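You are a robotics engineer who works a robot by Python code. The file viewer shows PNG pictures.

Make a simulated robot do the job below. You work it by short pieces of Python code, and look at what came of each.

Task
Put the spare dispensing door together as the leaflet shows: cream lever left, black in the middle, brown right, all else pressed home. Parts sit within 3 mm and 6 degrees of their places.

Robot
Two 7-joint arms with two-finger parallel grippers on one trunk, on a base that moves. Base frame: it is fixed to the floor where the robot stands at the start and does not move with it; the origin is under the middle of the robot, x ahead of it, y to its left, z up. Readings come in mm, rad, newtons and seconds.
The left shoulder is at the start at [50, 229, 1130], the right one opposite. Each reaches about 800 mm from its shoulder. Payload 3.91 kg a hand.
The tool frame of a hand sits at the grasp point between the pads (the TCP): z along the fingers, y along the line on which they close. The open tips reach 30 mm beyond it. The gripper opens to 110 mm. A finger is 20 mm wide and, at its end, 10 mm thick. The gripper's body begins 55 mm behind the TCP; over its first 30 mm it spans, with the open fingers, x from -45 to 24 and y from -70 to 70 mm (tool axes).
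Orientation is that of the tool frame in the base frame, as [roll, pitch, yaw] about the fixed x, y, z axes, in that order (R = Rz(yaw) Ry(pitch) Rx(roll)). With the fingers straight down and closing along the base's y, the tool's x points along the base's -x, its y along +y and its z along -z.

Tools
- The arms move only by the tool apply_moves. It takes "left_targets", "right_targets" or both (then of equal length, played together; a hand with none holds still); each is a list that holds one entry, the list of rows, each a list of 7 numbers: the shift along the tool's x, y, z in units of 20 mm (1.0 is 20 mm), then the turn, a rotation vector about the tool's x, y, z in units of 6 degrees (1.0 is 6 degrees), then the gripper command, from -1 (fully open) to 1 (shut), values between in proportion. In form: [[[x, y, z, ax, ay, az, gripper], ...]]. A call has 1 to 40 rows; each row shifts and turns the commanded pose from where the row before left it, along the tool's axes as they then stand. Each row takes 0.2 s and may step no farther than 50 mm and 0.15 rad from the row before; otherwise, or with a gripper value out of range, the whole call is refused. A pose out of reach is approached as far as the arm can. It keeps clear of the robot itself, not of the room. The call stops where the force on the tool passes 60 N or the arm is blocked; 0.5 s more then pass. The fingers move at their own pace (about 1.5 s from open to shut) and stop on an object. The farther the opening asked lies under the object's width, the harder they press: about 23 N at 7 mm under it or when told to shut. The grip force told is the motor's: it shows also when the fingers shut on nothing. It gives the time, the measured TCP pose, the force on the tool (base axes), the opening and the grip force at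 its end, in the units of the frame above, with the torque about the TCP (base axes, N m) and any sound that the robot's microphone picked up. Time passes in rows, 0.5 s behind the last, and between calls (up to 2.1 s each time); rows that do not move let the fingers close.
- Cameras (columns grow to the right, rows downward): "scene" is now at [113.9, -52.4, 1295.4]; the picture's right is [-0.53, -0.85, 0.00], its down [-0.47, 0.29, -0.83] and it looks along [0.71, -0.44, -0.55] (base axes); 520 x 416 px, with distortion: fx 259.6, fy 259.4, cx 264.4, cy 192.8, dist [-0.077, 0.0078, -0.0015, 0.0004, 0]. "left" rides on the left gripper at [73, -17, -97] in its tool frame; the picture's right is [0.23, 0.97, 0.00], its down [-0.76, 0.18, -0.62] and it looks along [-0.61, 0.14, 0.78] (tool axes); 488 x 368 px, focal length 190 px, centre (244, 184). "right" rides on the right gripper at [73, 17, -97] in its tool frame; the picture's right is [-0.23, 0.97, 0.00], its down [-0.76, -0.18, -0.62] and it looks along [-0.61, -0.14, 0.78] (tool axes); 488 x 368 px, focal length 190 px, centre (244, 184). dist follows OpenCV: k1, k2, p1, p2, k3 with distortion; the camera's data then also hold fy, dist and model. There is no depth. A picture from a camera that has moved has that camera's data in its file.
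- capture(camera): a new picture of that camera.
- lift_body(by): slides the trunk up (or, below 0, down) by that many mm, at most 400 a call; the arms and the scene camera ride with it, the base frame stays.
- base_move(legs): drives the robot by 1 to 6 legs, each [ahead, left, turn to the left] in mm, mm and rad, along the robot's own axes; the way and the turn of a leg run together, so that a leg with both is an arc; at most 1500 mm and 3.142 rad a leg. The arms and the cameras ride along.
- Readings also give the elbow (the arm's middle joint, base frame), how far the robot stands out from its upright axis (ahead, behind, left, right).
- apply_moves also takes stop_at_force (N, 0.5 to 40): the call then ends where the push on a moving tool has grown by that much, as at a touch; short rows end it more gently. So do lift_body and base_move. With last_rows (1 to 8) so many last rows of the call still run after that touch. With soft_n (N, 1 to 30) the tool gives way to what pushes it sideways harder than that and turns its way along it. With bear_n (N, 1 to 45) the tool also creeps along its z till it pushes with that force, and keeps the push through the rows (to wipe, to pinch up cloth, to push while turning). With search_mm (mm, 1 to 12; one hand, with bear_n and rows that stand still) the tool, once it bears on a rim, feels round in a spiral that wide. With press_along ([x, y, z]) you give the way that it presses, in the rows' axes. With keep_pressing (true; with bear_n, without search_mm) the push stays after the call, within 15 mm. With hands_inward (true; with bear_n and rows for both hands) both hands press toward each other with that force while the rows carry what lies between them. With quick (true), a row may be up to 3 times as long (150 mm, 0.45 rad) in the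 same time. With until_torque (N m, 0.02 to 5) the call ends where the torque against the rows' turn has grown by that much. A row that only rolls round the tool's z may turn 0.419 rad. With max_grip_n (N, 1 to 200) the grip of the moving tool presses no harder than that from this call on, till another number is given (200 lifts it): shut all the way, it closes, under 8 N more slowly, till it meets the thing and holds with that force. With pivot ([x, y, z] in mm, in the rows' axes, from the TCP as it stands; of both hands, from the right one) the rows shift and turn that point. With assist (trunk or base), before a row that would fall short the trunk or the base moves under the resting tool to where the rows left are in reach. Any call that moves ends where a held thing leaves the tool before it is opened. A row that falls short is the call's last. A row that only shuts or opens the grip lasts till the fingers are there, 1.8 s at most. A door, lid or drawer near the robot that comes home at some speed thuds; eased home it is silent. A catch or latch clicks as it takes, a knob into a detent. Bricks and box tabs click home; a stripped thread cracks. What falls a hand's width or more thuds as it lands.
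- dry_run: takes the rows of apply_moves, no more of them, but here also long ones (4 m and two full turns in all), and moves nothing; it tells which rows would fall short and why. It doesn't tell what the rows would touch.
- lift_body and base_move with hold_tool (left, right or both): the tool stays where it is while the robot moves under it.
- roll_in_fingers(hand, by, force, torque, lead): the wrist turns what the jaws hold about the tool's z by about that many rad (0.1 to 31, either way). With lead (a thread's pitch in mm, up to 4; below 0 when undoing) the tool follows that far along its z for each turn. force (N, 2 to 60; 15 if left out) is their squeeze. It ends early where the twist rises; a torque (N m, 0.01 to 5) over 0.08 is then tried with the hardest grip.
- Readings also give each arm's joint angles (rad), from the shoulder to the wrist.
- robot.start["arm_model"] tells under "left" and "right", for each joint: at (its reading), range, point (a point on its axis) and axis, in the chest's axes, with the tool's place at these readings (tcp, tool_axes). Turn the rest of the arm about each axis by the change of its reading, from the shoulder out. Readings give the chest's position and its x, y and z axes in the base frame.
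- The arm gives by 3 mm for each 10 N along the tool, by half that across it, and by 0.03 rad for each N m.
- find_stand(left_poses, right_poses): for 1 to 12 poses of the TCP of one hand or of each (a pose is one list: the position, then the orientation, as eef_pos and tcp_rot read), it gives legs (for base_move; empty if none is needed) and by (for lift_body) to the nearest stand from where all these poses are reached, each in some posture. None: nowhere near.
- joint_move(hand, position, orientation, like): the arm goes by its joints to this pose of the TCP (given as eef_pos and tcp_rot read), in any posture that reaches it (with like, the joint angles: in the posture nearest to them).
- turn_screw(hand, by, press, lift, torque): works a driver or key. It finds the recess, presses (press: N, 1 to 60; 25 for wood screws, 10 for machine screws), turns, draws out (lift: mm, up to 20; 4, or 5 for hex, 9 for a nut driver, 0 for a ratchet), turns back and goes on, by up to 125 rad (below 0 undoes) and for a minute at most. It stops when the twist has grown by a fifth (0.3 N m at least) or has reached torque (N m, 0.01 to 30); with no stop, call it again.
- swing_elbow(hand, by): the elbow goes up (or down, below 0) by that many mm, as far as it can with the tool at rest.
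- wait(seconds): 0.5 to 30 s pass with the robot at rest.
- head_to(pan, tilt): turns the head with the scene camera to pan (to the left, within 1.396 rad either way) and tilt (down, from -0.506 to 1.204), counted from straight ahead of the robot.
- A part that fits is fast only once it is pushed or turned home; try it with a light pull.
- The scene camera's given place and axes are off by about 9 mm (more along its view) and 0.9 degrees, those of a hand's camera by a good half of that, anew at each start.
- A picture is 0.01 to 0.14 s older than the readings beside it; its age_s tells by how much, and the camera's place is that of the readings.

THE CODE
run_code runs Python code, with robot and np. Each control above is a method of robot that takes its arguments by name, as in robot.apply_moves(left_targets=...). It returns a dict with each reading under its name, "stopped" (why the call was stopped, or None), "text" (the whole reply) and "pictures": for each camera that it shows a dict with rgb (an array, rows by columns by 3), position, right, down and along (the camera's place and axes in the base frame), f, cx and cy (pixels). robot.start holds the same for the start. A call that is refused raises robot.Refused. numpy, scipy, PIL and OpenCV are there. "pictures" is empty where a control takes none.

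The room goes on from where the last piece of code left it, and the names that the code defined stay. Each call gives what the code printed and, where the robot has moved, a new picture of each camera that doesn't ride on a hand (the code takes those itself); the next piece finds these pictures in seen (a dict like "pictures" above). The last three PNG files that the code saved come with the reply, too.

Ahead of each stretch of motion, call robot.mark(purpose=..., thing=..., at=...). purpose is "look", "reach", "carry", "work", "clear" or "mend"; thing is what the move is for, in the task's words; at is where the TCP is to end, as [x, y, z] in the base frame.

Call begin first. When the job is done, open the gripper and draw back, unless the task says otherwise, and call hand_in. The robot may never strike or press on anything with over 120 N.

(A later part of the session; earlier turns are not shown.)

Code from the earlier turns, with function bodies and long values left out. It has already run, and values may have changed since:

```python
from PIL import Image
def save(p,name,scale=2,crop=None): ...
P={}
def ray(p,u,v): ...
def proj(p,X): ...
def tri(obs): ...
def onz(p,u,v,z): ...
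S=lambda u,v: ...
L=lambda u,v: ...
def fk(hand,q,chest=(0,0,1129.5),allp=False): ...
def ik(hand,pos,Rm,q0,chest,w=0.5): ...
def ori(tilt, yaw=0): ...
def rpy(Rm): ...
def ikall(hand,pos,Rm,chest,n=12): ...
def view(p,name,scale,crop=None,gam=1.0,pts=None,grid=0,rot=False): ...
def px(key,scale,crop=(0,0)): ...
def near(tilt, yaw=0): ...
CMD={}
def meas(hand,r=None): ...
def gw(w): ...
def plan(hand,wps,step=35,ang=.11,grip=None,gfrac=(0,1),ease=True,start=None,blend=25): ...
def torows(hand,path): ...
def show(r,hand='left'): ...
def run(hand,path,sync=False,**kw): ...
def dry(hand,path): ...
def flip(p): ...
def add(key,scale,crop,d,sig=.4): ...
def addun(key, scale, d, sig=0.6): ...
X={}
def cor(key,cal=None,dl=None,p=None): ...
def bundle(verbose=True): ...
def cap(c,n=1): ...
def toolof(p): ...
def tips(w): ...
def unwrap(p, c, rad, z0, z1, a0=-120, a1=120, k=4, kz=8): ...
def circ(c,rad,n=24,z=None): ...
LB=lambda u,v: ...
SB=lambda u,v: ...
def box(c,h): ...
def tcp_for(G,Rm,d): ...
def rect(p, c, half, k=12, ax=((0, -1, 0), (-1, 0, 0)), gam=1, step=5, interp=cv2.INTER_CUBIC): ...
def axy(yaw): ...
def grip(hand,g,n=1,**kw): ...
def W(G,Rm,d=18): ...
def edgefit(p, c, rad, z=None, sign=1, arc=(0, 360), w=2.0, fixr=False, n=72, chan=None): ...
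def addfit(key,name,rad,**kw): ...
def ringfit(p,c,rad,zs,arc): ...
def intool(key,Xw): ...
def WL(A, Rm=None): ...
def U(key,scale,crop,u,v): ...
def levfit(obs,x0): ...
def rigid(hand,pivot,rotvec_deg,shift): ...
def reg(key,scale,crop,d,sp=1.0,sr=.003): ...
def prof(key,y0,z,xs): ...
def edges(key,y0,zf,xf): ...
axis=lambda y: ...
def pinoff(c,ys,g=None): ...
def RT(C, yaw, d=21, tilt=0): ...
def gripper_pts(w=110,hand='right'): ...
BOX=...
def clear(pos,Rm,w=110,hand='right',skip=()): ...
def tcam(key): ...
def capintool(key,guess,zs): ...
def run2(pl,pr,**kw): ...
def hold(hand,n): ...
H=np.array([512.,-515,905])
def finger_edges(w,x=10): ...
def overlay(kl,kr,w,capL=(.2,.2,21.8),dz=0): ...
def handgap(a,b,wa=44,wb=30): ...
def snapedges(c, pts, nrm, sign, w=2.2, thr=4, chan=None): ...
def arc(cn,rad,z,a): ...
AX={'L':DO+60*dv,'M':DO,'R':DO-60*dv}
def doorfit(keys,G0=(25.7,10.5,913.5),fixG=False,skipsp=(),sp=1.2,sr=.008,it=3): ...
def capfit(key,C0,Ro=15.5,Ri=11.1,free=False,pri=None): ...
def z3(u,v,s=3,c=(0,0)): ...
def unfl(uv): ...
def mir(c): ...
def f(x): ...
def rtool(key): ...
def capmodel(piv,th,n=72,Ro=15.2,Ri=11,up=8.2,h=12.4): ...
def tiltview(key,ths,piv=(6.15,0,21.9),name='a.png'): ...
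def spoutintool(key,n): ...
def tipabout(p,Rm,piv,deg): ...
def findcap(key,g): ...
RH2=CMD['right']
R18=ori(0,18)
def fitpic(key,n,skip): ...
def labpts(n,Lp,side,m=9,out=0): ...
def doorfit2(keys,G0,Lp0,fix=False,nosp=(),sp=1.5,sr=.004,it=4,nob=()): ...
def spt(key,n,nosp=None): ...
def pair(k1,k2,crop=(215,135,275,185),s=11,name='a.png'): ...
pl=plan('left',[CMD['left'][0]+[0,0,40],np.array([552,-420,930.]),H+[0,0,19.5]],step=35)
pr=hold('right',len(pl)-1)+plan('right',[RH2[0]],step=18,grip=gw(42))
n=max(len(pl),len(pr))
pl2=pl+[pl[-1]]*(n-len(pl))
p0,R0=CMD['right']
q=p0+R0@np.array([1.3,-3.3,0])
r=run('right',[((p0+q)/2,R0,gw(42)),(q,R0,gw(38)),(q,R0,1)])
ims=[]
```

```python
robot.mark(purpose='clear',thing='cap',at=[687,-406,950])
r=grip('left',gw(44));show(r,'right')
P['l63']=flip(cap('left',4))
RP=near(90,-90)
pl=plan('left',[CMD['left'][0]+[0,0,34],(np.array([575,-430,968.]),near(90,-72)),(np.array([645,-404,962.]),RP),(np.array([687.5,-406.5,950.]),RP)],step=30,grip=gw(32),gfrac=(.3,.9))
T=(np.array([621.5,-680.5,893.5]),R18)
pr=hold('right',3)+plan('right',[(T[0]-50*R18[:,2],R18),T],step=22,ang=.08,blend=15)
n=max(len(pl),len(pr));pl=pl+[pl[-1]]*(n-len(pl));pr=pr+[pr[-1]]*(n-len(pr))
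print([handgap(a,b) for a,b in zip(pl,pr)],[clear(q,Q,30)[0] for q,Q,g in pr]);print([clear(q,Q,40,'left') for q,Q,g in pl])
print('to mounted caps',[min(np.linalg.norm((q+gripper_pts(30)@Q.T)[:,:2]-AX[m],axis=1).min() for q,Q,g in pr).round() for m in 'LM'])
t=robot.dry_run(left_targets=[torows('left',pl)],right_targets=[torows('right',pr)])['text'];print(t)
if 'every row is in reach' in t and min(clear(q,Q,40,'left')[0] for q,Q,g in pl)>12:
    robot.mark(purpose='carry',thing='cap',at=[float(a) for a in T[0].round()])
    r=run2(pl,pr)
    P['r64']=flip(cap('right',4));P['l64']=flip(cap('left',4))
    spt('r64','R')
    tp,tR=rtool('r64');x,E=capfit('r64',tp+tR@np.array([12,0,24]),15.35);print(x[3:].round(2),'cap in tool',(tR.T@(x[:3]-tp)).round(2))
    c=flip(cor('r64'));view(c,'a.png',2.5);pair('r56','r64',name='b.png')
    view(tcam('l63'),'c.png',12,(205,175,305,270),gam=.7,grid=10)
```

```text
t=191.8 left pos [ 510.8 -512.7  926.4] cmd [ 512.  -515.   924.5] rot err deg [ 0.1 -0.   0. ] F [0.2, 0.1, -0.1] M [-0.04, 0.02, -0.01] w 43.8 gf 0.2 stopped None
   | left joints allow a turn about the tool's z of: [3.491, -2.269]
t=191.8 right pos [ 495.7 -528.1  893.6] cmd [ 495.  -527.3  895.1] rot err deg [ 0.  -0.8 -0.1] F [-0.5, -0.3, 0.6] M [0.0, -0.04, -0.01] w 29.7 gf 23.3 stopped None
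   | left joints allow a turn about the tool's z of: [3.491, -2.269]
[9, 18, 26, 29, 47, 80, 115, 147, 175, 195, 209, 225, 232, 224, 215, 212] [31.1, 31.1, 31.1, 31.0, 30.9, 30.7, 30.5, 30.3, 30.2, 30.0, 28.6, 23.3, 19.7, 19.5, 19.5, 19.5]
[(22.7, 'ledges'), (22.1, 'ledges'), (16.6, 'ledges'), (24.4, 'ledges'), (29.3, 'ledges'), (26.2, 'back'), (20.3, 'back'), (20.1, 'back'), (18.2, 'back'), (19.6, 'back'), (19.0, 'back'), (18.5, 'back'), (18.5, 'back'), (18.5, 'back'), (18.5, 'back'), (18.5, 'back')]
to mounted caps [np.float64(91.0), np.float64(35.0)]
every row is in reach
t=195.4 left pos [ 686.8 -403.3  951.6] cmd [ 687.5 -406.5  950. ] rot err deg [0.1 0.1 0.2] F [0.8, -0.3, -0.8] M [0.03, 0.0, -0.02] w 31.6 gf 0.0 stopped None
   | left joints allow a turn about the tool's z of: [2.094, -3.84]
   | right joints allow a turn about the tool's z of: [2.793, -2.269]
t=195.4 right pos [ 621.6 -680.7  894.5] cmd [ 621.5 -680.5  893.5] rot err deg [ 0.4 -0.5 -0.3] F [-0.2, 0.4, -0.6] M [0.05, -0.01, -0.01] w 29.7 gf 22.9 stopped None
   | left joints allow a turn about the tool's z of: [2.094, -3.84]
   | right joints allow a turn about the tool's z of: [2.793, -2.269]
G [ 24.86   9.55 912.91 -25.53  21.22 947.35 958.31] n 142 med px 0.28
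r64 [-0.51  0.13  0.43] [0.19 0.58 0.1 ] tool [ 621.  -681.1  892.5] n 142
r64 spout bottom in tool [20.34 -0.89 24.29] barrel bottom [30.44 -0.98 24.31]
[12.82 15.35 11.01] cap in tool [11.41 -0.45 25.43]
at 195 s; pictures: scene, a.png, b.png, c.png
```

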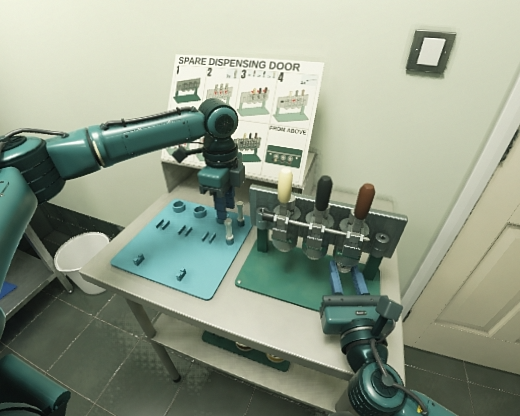

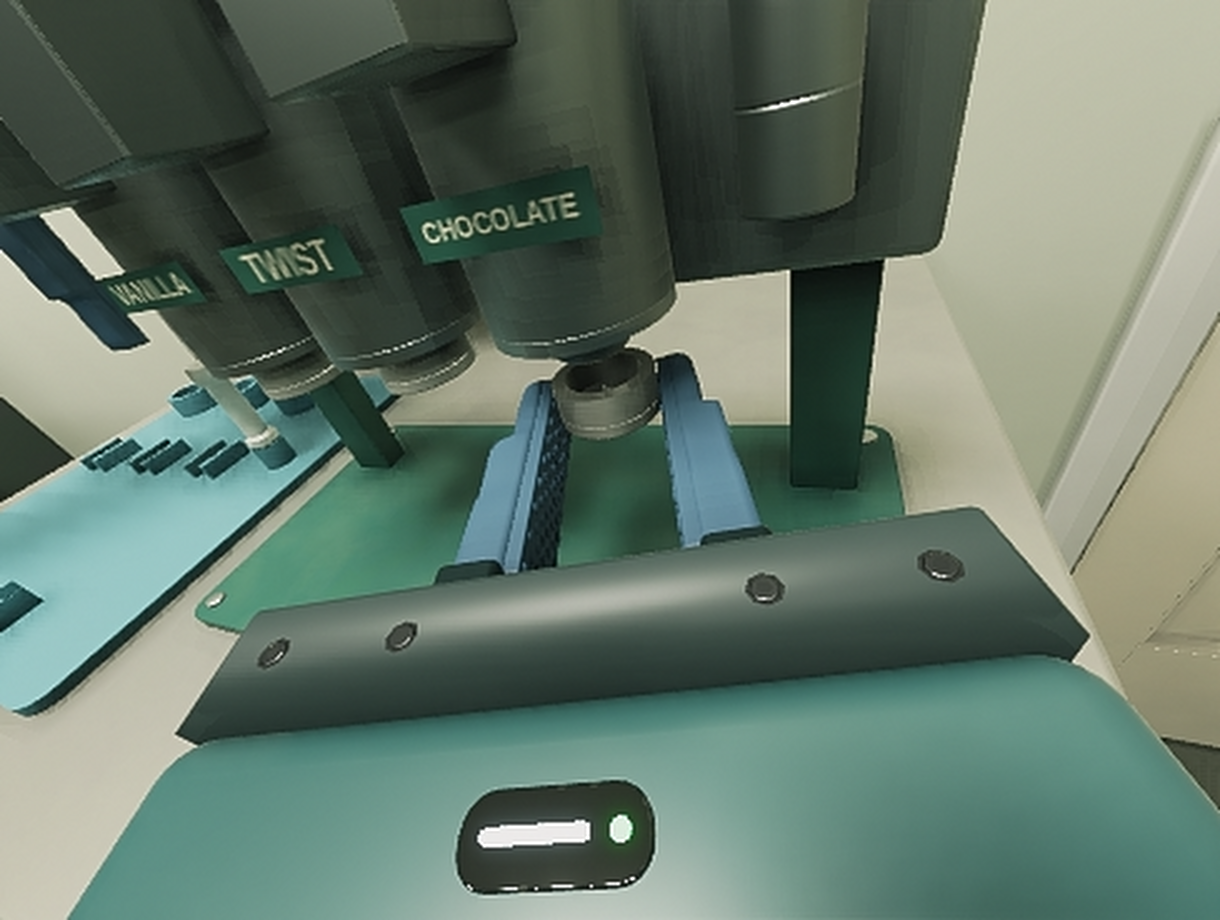

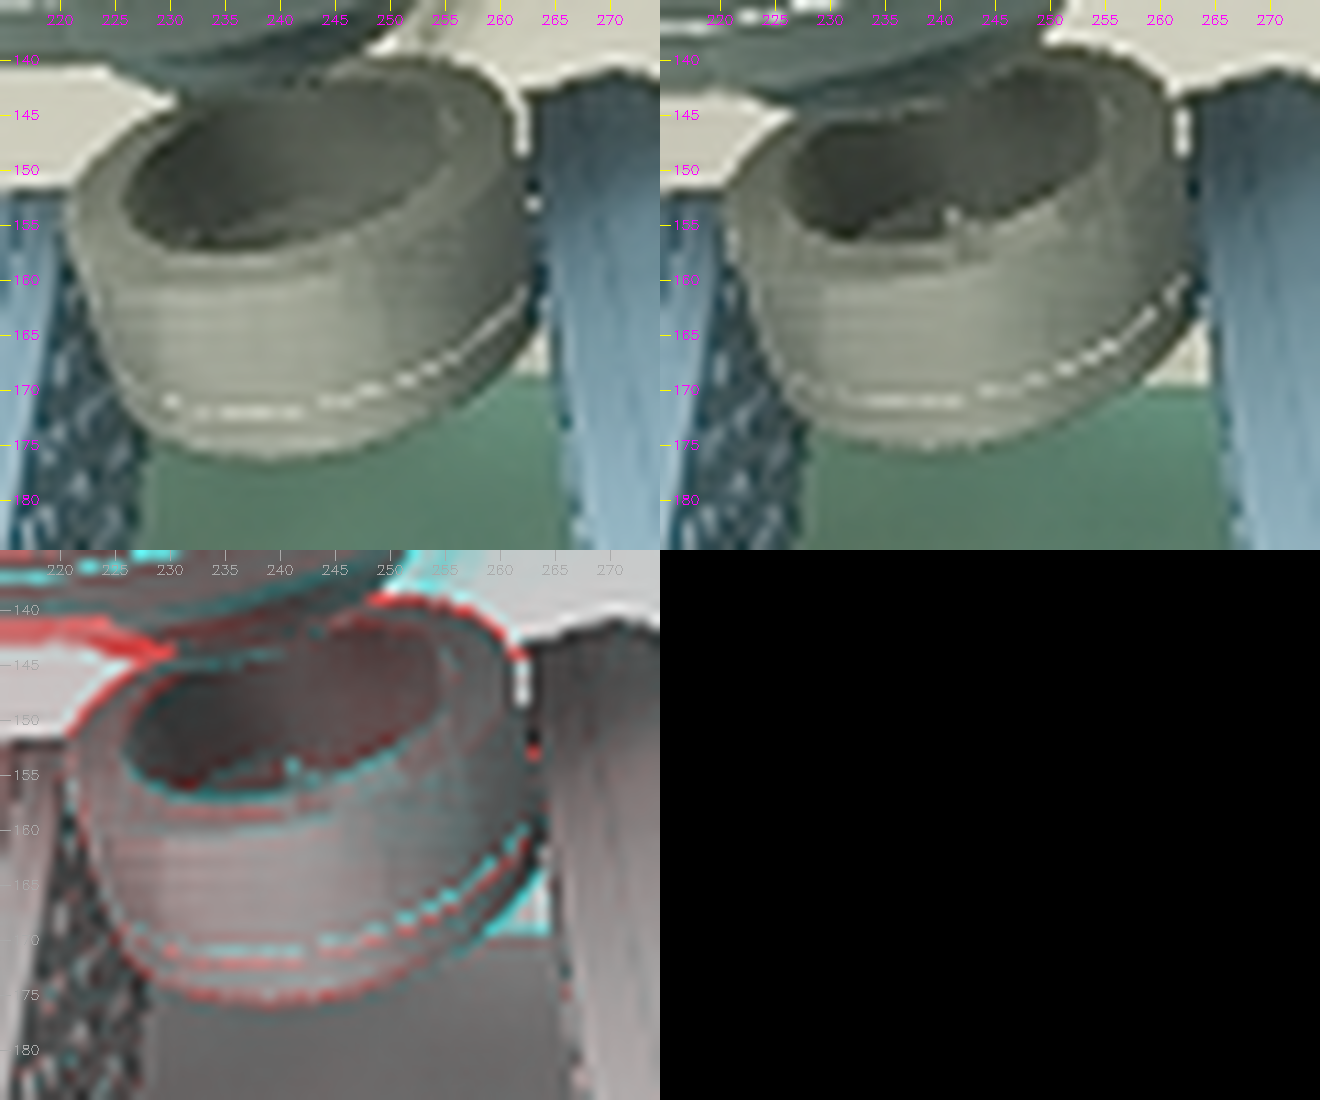

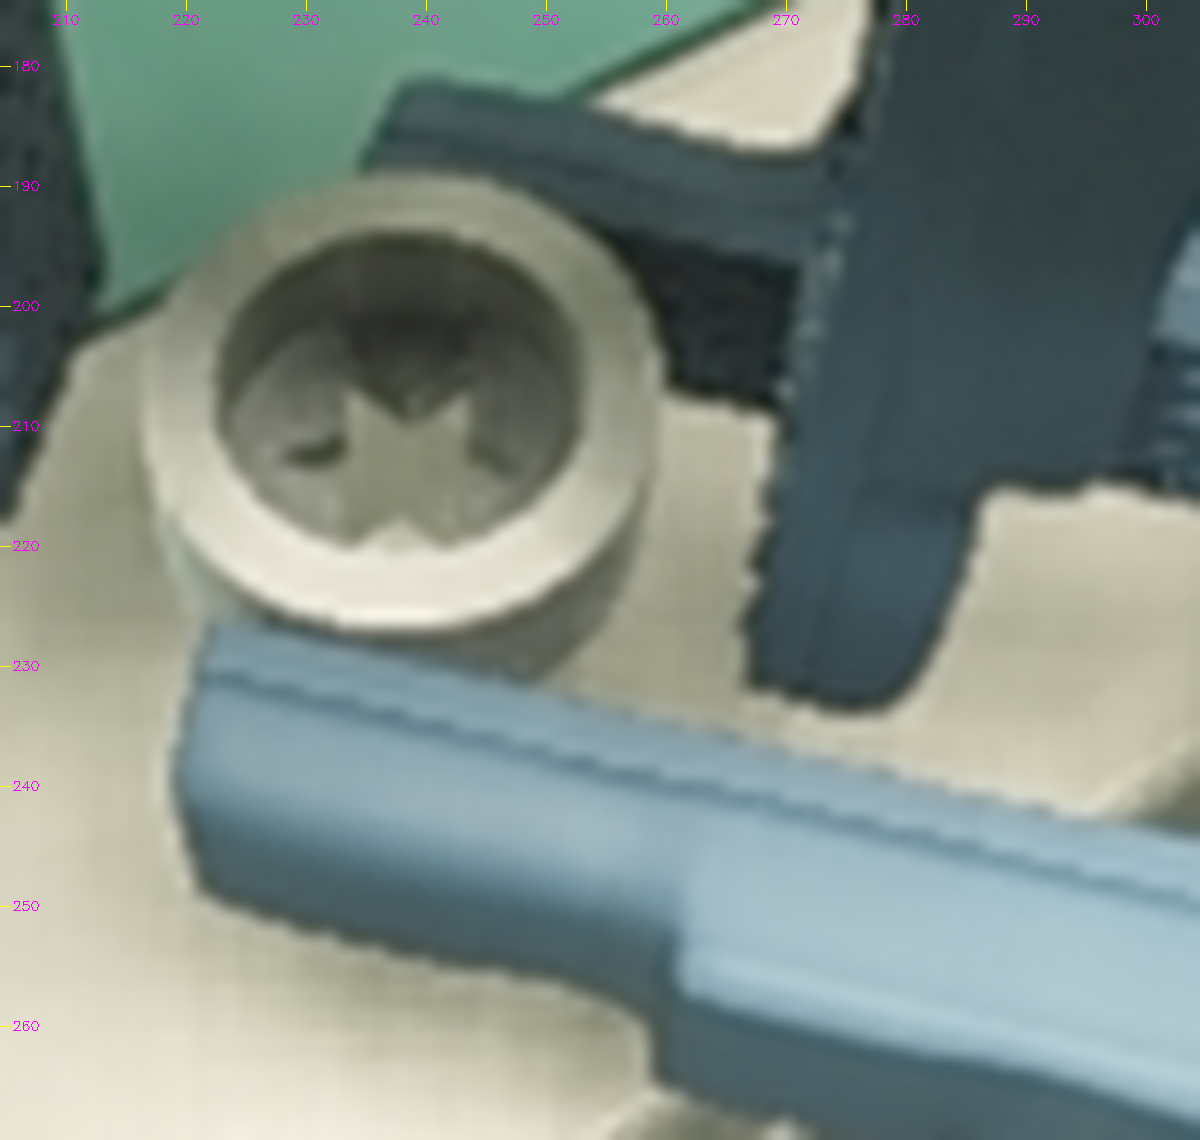

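```python
p0,R0=CMD['right']
a=p0+R0@np.array([7,-.6,-1.0])
path=[(p0+R0@np.array([3.5,-.6,-1.0]),R0,1),(a,R0,1)]+[(a+[0,0,1.2*i],R0,1) for i in range(1,8)]
robot.mark(purpose='work',thing='cap',at=[float(v) for v in (a+[0,0,12]).round()])
r=run('right',path,stop_at_force=4)
P['r65']=flip(cap('right',4));spt('r65','R');pair('r64','r65')
```

```text
t=197.1 right pos [ 619.9 -680.5  902.8] cmd [ 620.4 -680.2  908.9] rot err deg [ 0.4 -0.5 -0. ] F [0.6, 0.8, -0.3] M [-0.03, -0.01, -0.01] w 29.7 gf 22.7 stopped stopped in row 6 (right hand): the force on the tool changed by as much as was asked; the commanded pose now lies on the row's line, as far along as the tool got
   | right joints allow a turn about the tool's z of: [2.618, -2.269]
   | stopped in row 6 (right hand): the force on the tool changed by as much as was asked; the commanded pose now lies on the row's line, as far along as the tool got
G [ 24.86   9.55 912.91 -25.53  21.31 947.35 958.31] n 140 med px 0.3
r65 [-0.57 -0.64 -1.35] [0.19 0.2  0.42] tool [ 620.3 -680.9  901.3] n 140
r65 spout bottom in tool [11.39 -0.26 24.95] barrel bottom [21.48 -0.35 25.03]
at 197 s; pictures: scene, a.png
```

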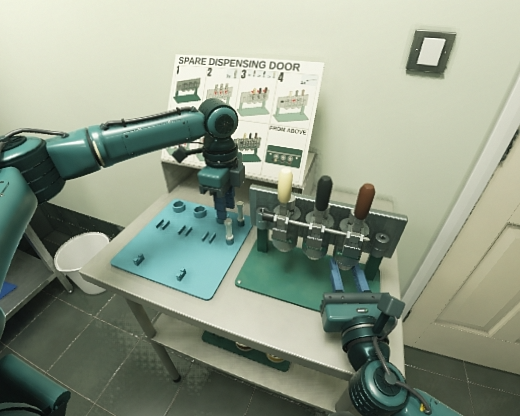

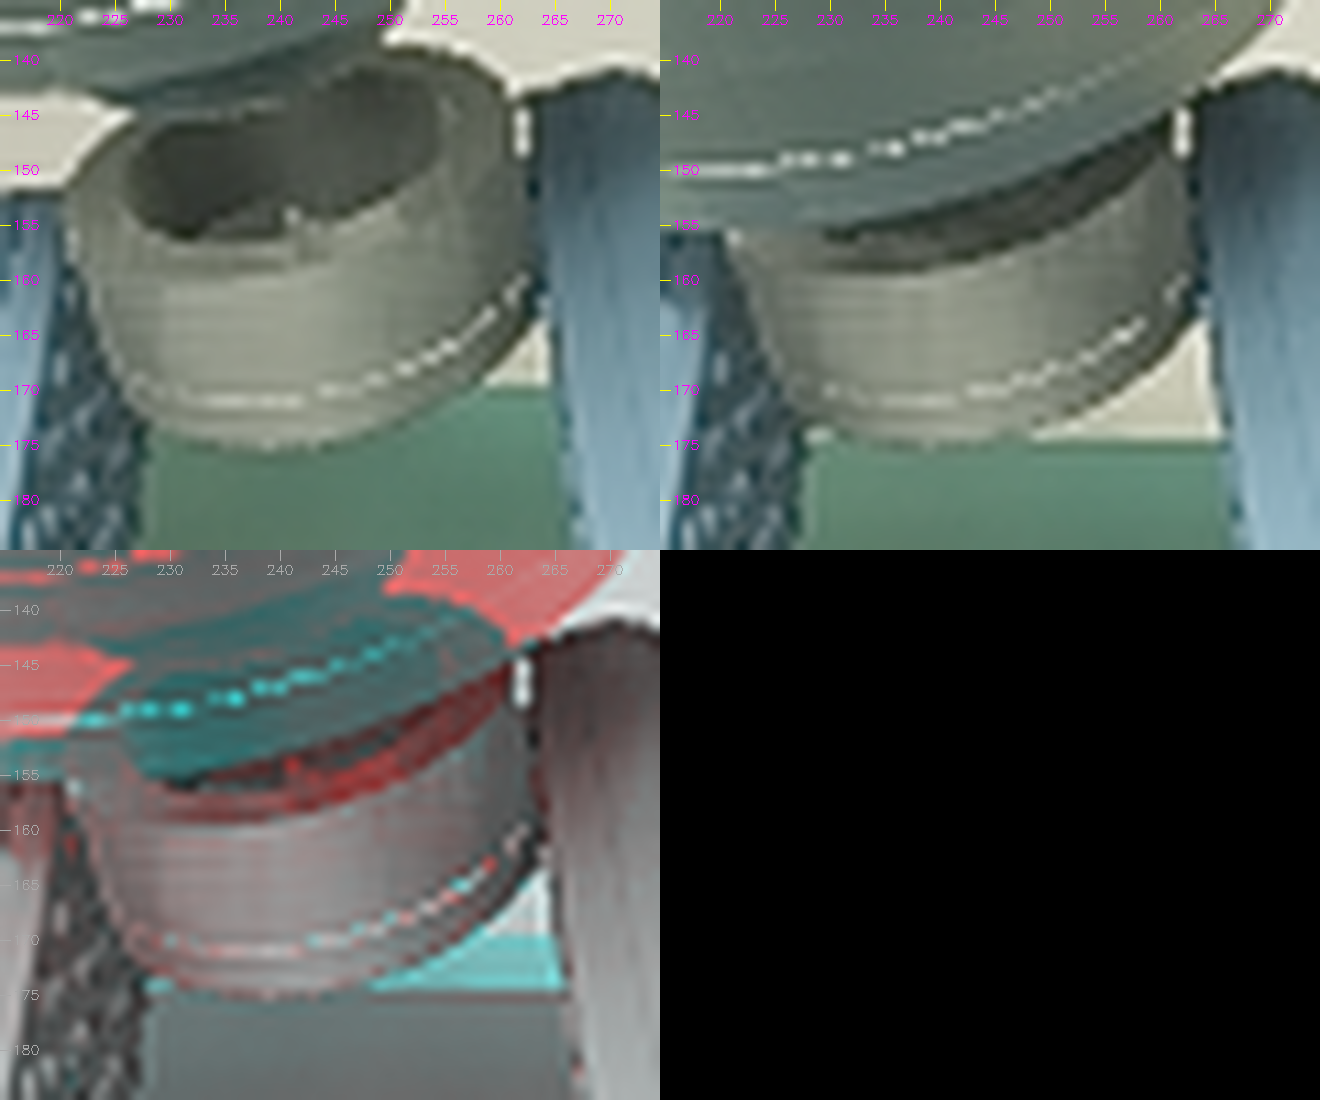

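```python
def wrench(hand,r):
    p,Rm=meas(hand,r);F=Rm.T@np.array(r[hand+'_force']);M=Rm.T@np.array(r[hand+'_moment']);print('tool axes F',F.round(2),'M',M.round(3));return F,M
p0,R0=CMD['right']
r=run('right',[(p0+[0,0,1.0],R0,1)]+[(p0+[0,0,2.0],R0,1)]*6)
wrench('right',r);print([l for l in r['text'].split('\n') if 'force' in l or 'moment' in l])
P['r66']=flip(cap('right',4));spt('r66','R');pair('r65','r66')
```

```text
t=198.5 right pos [ 619.2 -679.3  904.5] cmd [ 619.9 -680.5  904.8] rot err deg [-0.   0.1  0.1] F [-1.1, 0.5, -2.5] M [-0.03, 0.03, 0.01] w 29.7 gf 22.9 stopped None
   | right joints allow a turn about the tool's z of: [2.618, -2.269]
tool axes F [-2.5  -0.81 -0.91] M [ 0.01  -0.038 -0.019]
['left_force: [0.0, -0.8, -0.1]', 'left_mean force: [-0.1, -0.06, -0.14]', 'left_moment: [0.0, 0.0, 0.01]', 'left_grasp_force: 0.1', 'right_force: [-1.1, 0.5, -2.5]', 'right_mean force: [0.11, 0.21, -1.78]', 'right_moment: [-0.03, 0.03, 0.01]', 'right_grasp_force: 22.9']
G [ 24.86   9.55 912.91 -25.53  21.23 947.35 958.31] n 139 med px 0.29
r66 [ 0.   -0.69 -1.2 ] [0.27 0.15 0.44] tool [ 620.3 -680.8  902.8] n 139
r66 spout bottom in tool [ 9.9  -0.23 24.89] barrel bottom [20.   -0.32 24.96]
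at 199 s; pictures: scene, a.png
```

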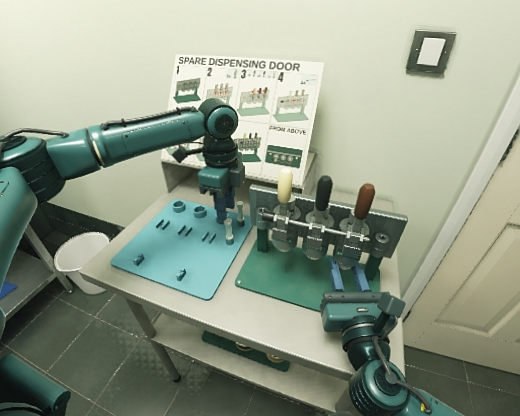

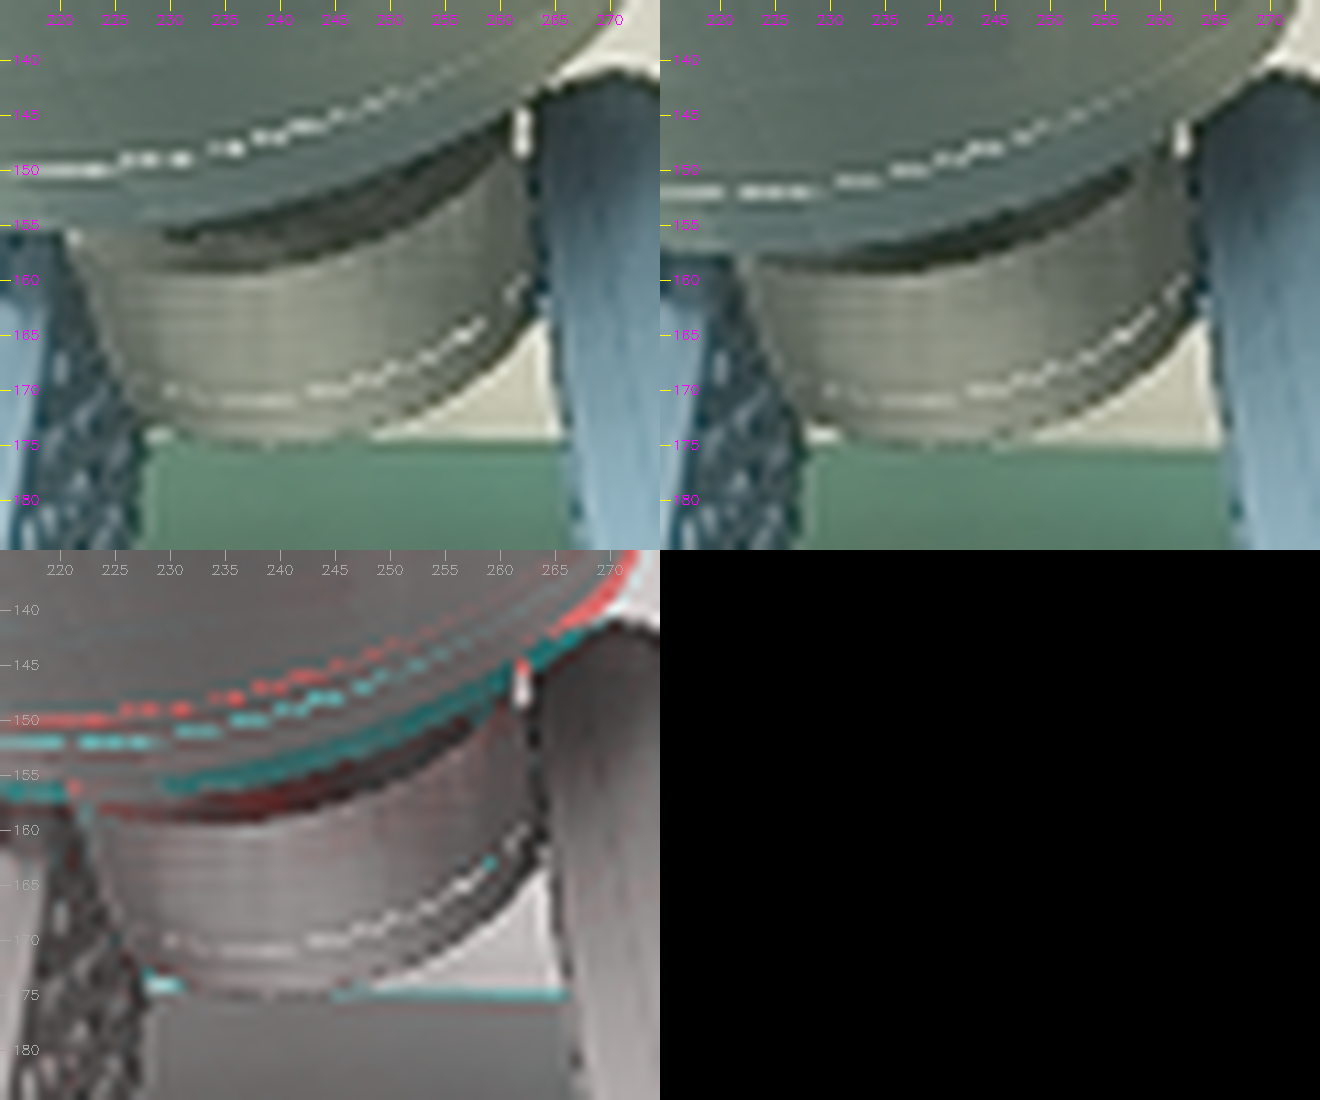

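```python
p0,R0=CMD['right']
r=run('right',[(p0+[0,0,1.2*i],R0,1) for i in range(1,12)],stop_at_force=14)
P['r67']=flip(cap('right',4));spt('r67','R');pair('r66','r67')
c=cor('l64');print(toolof(P['l64'])[0],meas('left')[0])
view(P['l64'],'b.png',5,(140,130,380,300),pts=proj(c,np.r_[circ(X['gF'],9),circ(X['gF']-[0,0,51],9),circ(X['gB'],9),circ(X['gB']-[0,0,51],9)]))
```

```text
t=201.5 right pos [ 620.6 -680.9  912.3] cmd [ 619.9 -680.5  918. ] rot err deg [-0.2  0.7  0.2] F [1.9, 1.7, -6.0] M [-0.09, 0.14, 0.01] w 29.7 gf 23.3 stopped stopped in row 11 (right hand): the force on the tool changed by as much as was asked; the commanded pose now lies on the row's line, as far along as the tool got
   | right joints allow a turn about the tool's z of: [2.618, -2.269]
   | heard: snap
   | stopped in row 11 (right hand): the force on the tool changed by as much as was asked; the commanded pose now lies on the row's line, as far along as the tool got
G [ 24.86   9.55 912.91 -25.53  21.22 947.35 958.31] n 144 med px 0.36
r67 [ 1.23 -1.01 -1.54] [0.33 0.41 0.36] tool [ 620.7 -680.6  910.7] n 144
r67 spout bottom in tool [ 2.34 -0.05 24.28] barrel bottom [12.43 -0.16 24.21]
[ 684.817 -402.508  951.629] [ 687.2 -403.3  951.4]
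at 201 s; pictures: scene, a.png, b.png
```

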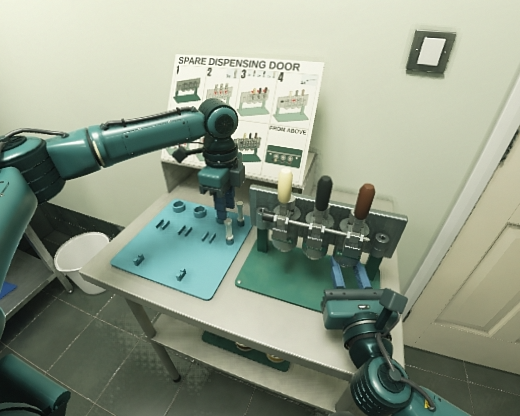

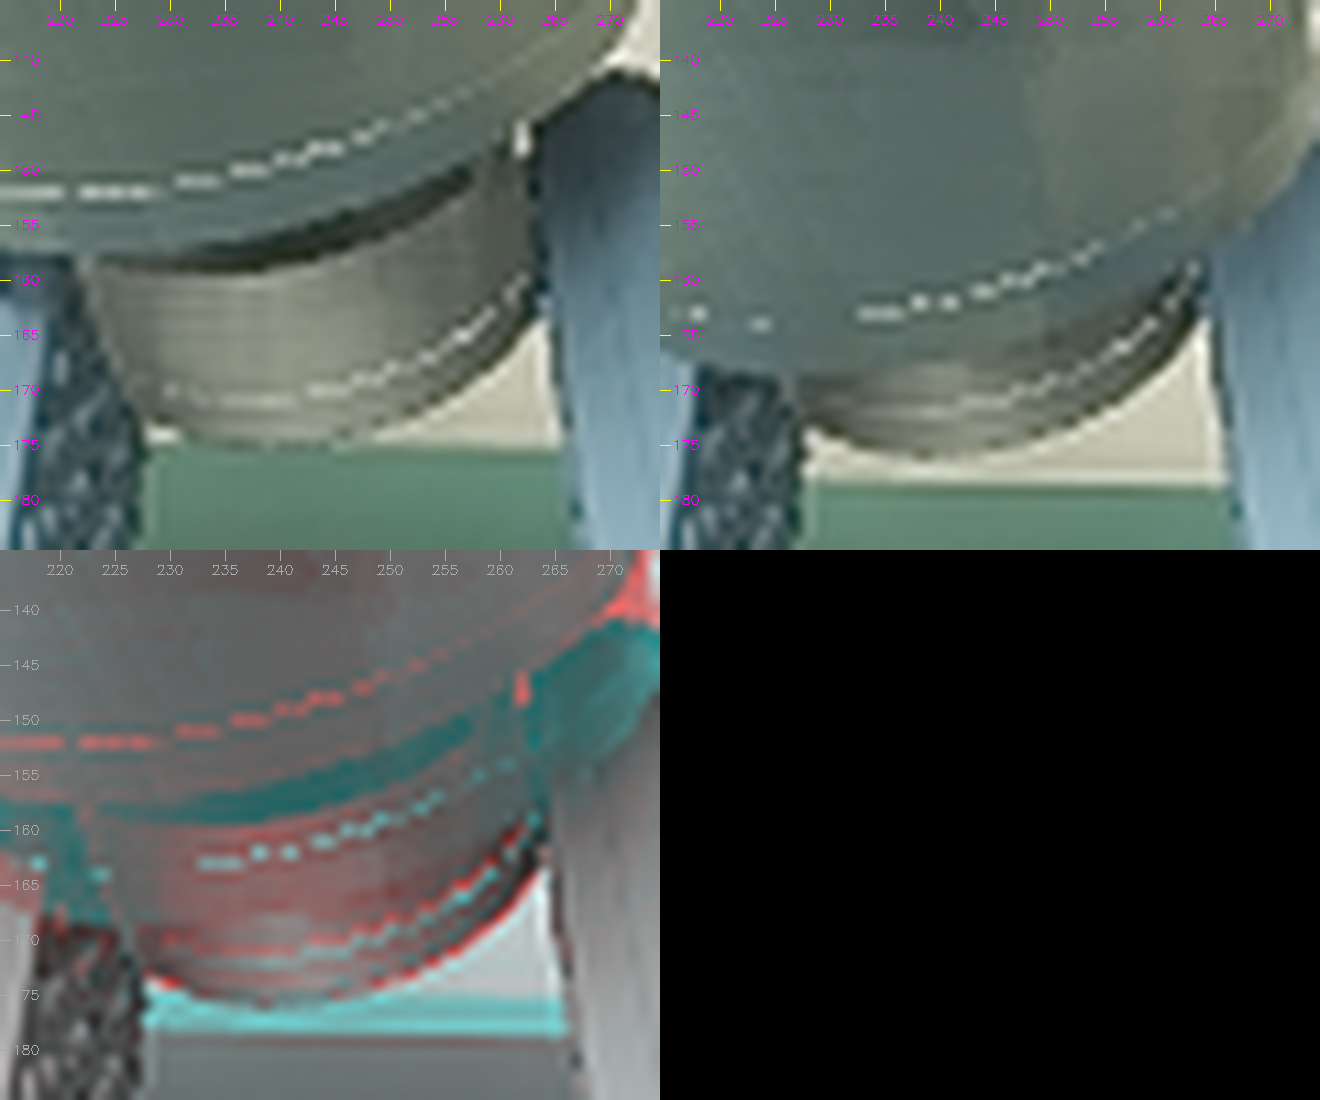

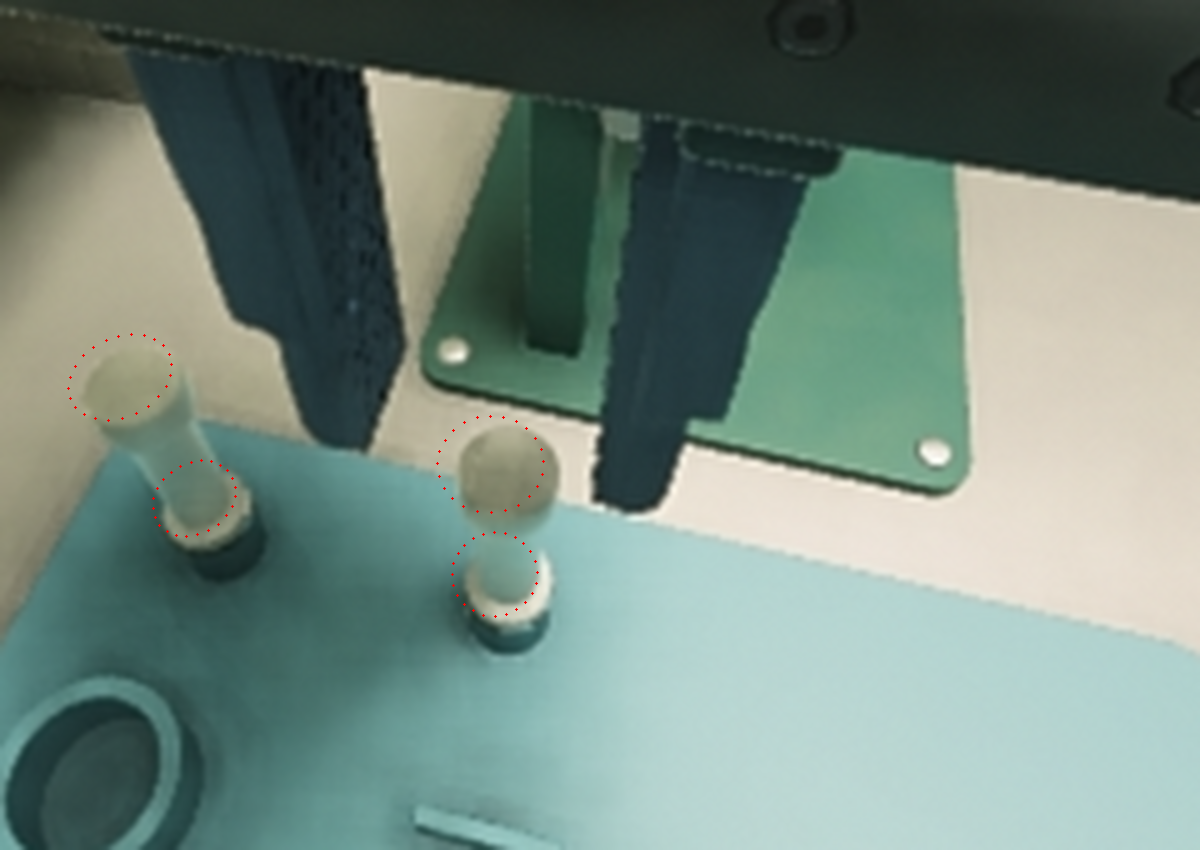

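```python
p0,R0=CMD['right'];z0=p0[2]
r=run('right',[(p0+[0,0,-d],R0,1) for d in (2.,4.,4.,4.)])
ok=r['right_mean force'][2]>1.2 and r['right_eef_pos'][2]>z0-1.8
print('holds',ok,r['right_mean force'])
c=cor('l64');ims=[]
for g in ('gF','gB'):
    for z in (899,848):
        ims.append(rect(c,np.r_[X[g][:2],z],16,k=12,ax=((1,0,0),(0,-1,0)),gam=1.2))
Image.fromarray(np.vstack([np.hstack(ims[:2]),np.hstack(ims[2:])])).save('a.png')
```

```text
t=202.3 right pos [ 620.3 -680.6  911.7] cmd [ 620.6 -680.9  908.3] rot err deg [ 0.4 -1.1 -0. ] F [1.4, 0.5, 3.3] M [-0.01, 0.0, 0.0] w 29.7 gf 22.9 stopped None
   | right joints allow a turn about the tool's z of: [2.618, -2.269]
holds True [2.28, 0.65, 2.54]
at 202 s; pictures: scene, a.png
```

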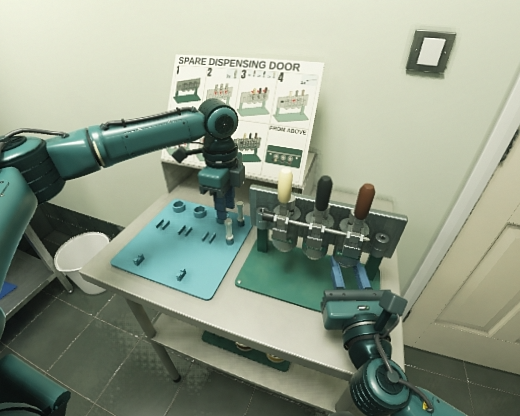

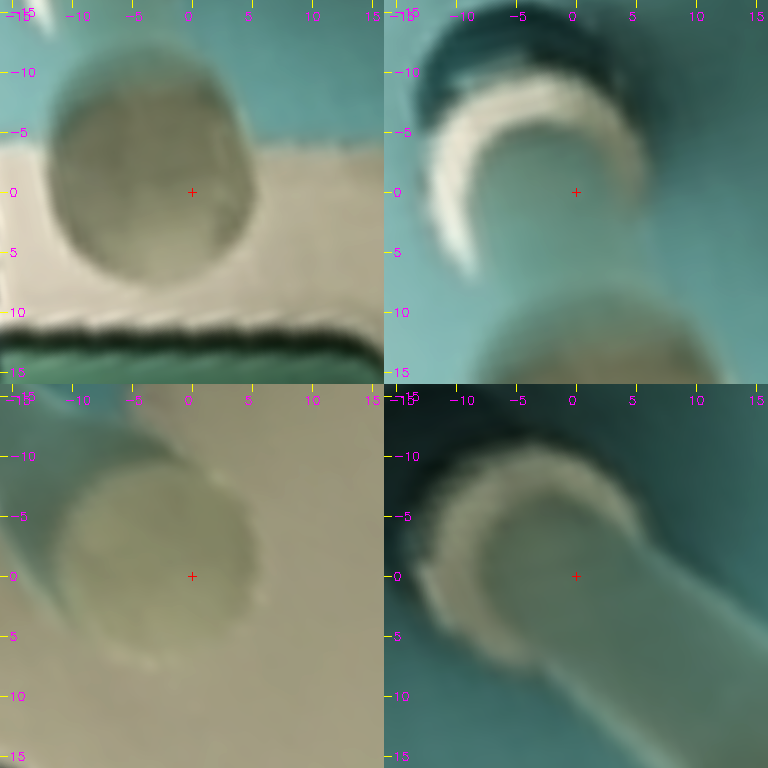

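```python
robot.mark(purpose='clear',thing='cap',at=[505,-735,915])
r=grip('right',gw(38))
p0,R0=CMD['right'];h=R18[:,2]
pr=plan('right',[(p0-45*h-[0,0,5],R18),(np.array([505.,-735,915]),ori(0,22))],step=22,ang=.08,blend=15,grip=gw(70),gfrac=(.5,1))
pL0,RL0=CMD['left']
pl=plan('left',[pL0+[-1.1,-2.9,-12],pL0+[-1.1,-2.9,-36.5]],step=10,blend=0)
print([clear(q,Q,44,skip=('barrels',))[0] for q,Q,g in pr],clear(pl[-1][0],pl[-1][1],32,'left',skip=('gF',)))
robot.mark(purpose='reach',thing='plug',at=[float(v) for v in pl[-1][0].round()])
r=run2(pl,pr)
P['l68']=flip(cap('left',4));P['r68']=flip(cap('right',4))
view(flip(cor('r68')),'a.png',2.5,gam=.8)
ct=tcam('l68');view(ct,'b.png',7,(170,150,320,290),pts=proj(ct,np.r_[circ((0,0,16),9),circ((0,0,67),9)]),gam=.7)
```

```text
t=202.9 right pos [ 619.3 -679.5  909.6] cmd [ 620.6 -680.9  908.3] rot err deg [ 0.3 -0.8  0.1] F [-0.8, 0.1, 0.6] M [0.01, 0.01, 0.03] w 38.0 gf 0.0 stopped None
   | right joints allow a turn about the tool's z of: [2.618, -2.269]
[14.8, 17.0, 32.0, 42.3, 45.2, 48.2, 51.2, 53.2] (15.6, 'back')
t=204.9 left pos [ 684.5 -405.9  914.5] cmd [ 686.4 -409.4  913.5] rot err deg [0.1 0.1 0.2] F [-0.5, -0.2, -0.7] M [0.05, 0.0, 0.01] w 31.6 gf 0.1 stopped None
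   | left joints allow a turn about the tool's z of: [2.094, -3.84]
   | right joints allow a turn about the tool's z of: [4.189, -1.571]
t=204.9 right pos [ 503.9 -732.8  915.7] cmd [ 505. -735.  915.] rot err deg [ 0.  -0.8 -0.4] F [-0.4, 0.3, 0.3] M [0.01, 0.03, 0.03] w 70.1 gf 0.1 stopped None
   | left joints allow a turn about the tool's z of: [2.094, -3.84]
   | right joints allow a turn about the tool's z of: [4.189, -1.571]
at 205 s; pictures: scene, a.png, b.png
```

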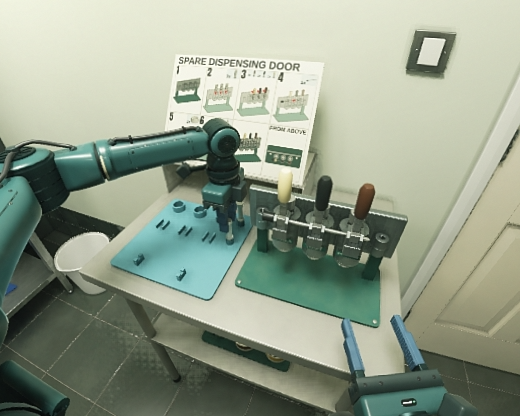

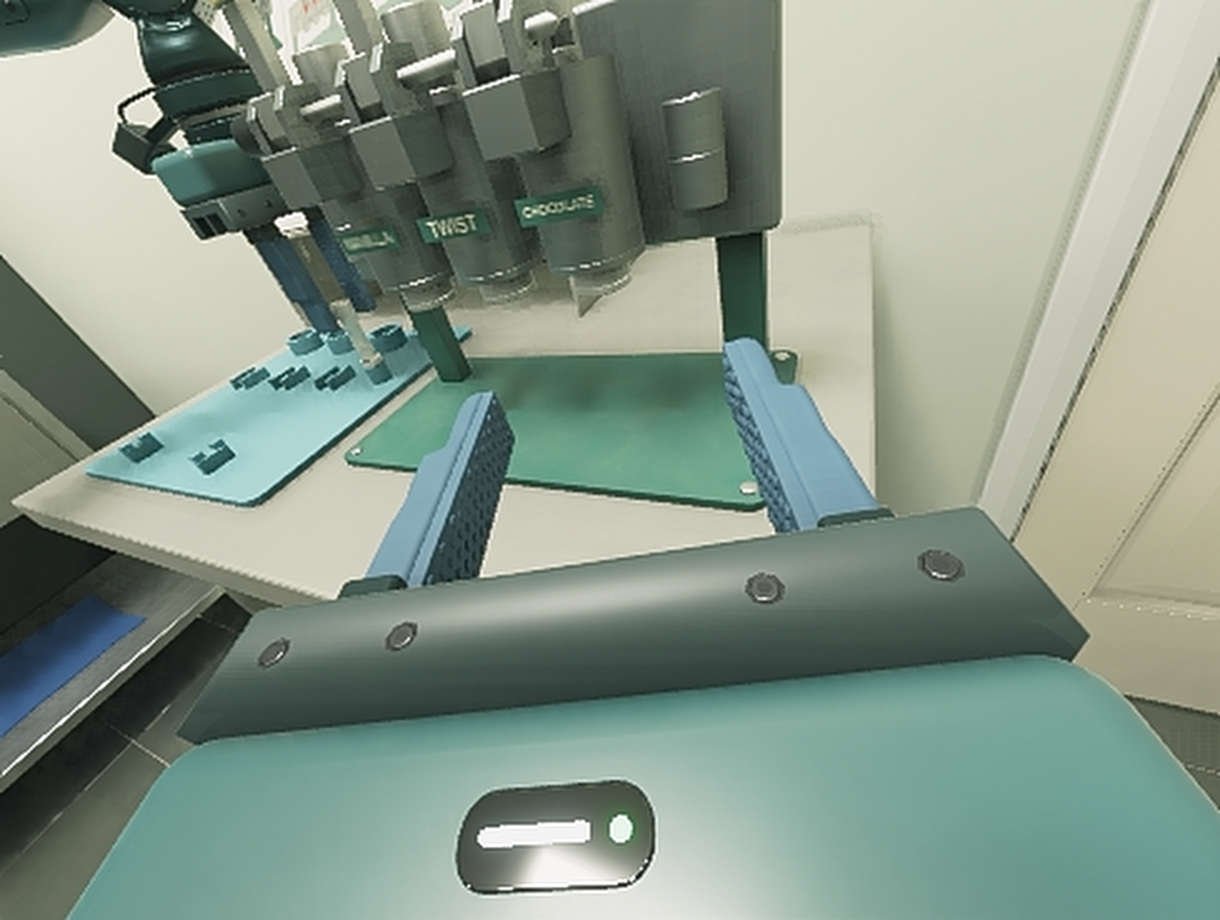

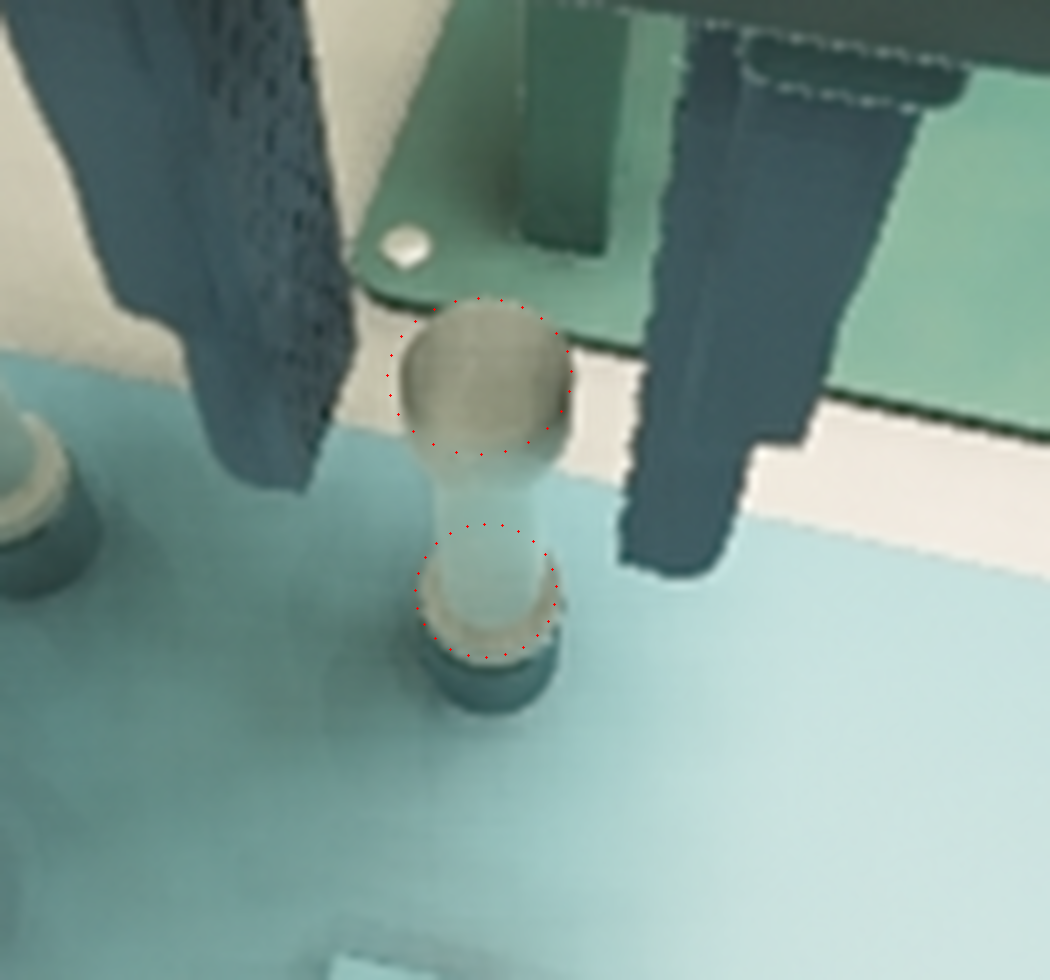

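```python
p0,R0=CMD['left'];q=p0+[-.6,0,0]
r=run('left',[(q,R0,gw(26)),(q,R0,1)])
P['l69']=flip(cap('left',4))
RB=near(90,-20)
path=plan('left',[q+[0,0,22]],step=9)
path+=plan('left',[(np.array([682,-412,1100.]),RP),(np.array([668,-470,1140.]),near(90,-80)),(np.array([660,-690,1140.]),RB),(np.array([657.5,-727,1122.]),RB),(np.array([657.5,-727,1076.]),RB)],start=(path[-1][0],R0),step=35,blend=25)
def plugclear(q,Q):
    W=q+np.array([(9*np.cos(a),9*np.sin(a),z) for a in np.linspace(0,6.28,8) for z in (20,45,70,88)])@Q.T
    B=dict(BOX,pist=((628,-690,998),(660,-536,1032)),levers=((598,-686,1019),(626,-540,1104)))
    return min((round(float(np.linalg.norm(np.maximum(np.maximum(np.array(a)-W,W-np.array(b)),0),axis=1).min()),1),n) for n,(a,b) in B.items() if n not in('gF','table'))
BOX['levers']=((598,-686,1019),(626,-540,1104));BOX['pist']=((628,-690,998),(660,-536,1032))
print([clear(a,b,18,'left',skip=('gF',)) for a,b,g in path]);print([plugclear(a,b) for a,b,g in path])
dry('left',path)
ct=tcam('l69');view(ct,'b.png',7,(170,150,320,290),pts=proj(ct,np.r_[circ((0,0,16),9),circ((0,0,67),9)]),gam=.7)
```

```text
t=205.8 left pos [ 684.  -405.7  915.5] cmd [ 685.8 -409.4  913.5] rot err deg [0.1 0.1 0.2] F [-0.1, -0.1, -0.3] M [0.05, -0.02, 0.02] w 16.4 gf 23.5 stopped None
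   | left joints allow a turn about the tool's z of: [2.094, -3.84]
[(15.6, 'back'), (15.6, 'back'), (15.6, 'back'), (15.6, 'back'), (15.6, 'back'), (15.4, 'back'), (22.3, 'back'), (49.4, 'back'), (48.9, 'back'), (58.7, 'back'), (71.1, 'back'), (76.5, 'leaf'), (56.6, 'levers'), (36.9, 'levers'), (27.6, 'levers'), (18.8, 'levers'), (18.3, 'levers'), (17.9, 'levers'), (17.8, 'levers'), (17.9, 'levers'), (18.3, 'levers'), (20.1, 'levers'), (28.0, 'levers'), (33.1, 'levers'), (28.9, 'pist'), (21.1, 'pist')]
[(42.7, 'plate'), (43.6, 'plate'), (45.6, 'plate'), (47.6, 'plate'), (48.6, 'plate'), (52.3, 'back'), (51.8, 'back'), (51.3, 'back'), (50.8, 'back'), (49.9, 'back'), (37.7, 'back'), (26.0, 'back'), (35.4, 'back'), (34.8, 'pist'), (21.5, 'pist'), (20.0, 'pist'), (20.0, 'pist'), (20.0, 'pist'), (20.0, 'pist'), (20.0, 'pist'), (20.0, 'pist'), (19.4, 'pist'), (14.0, 'pist'), (8.0, 'back'), (5.5, 'back'), (5.5, 'back')]
26 rows: every row is in reach
at 206 s; pictures: scene, b.png
```

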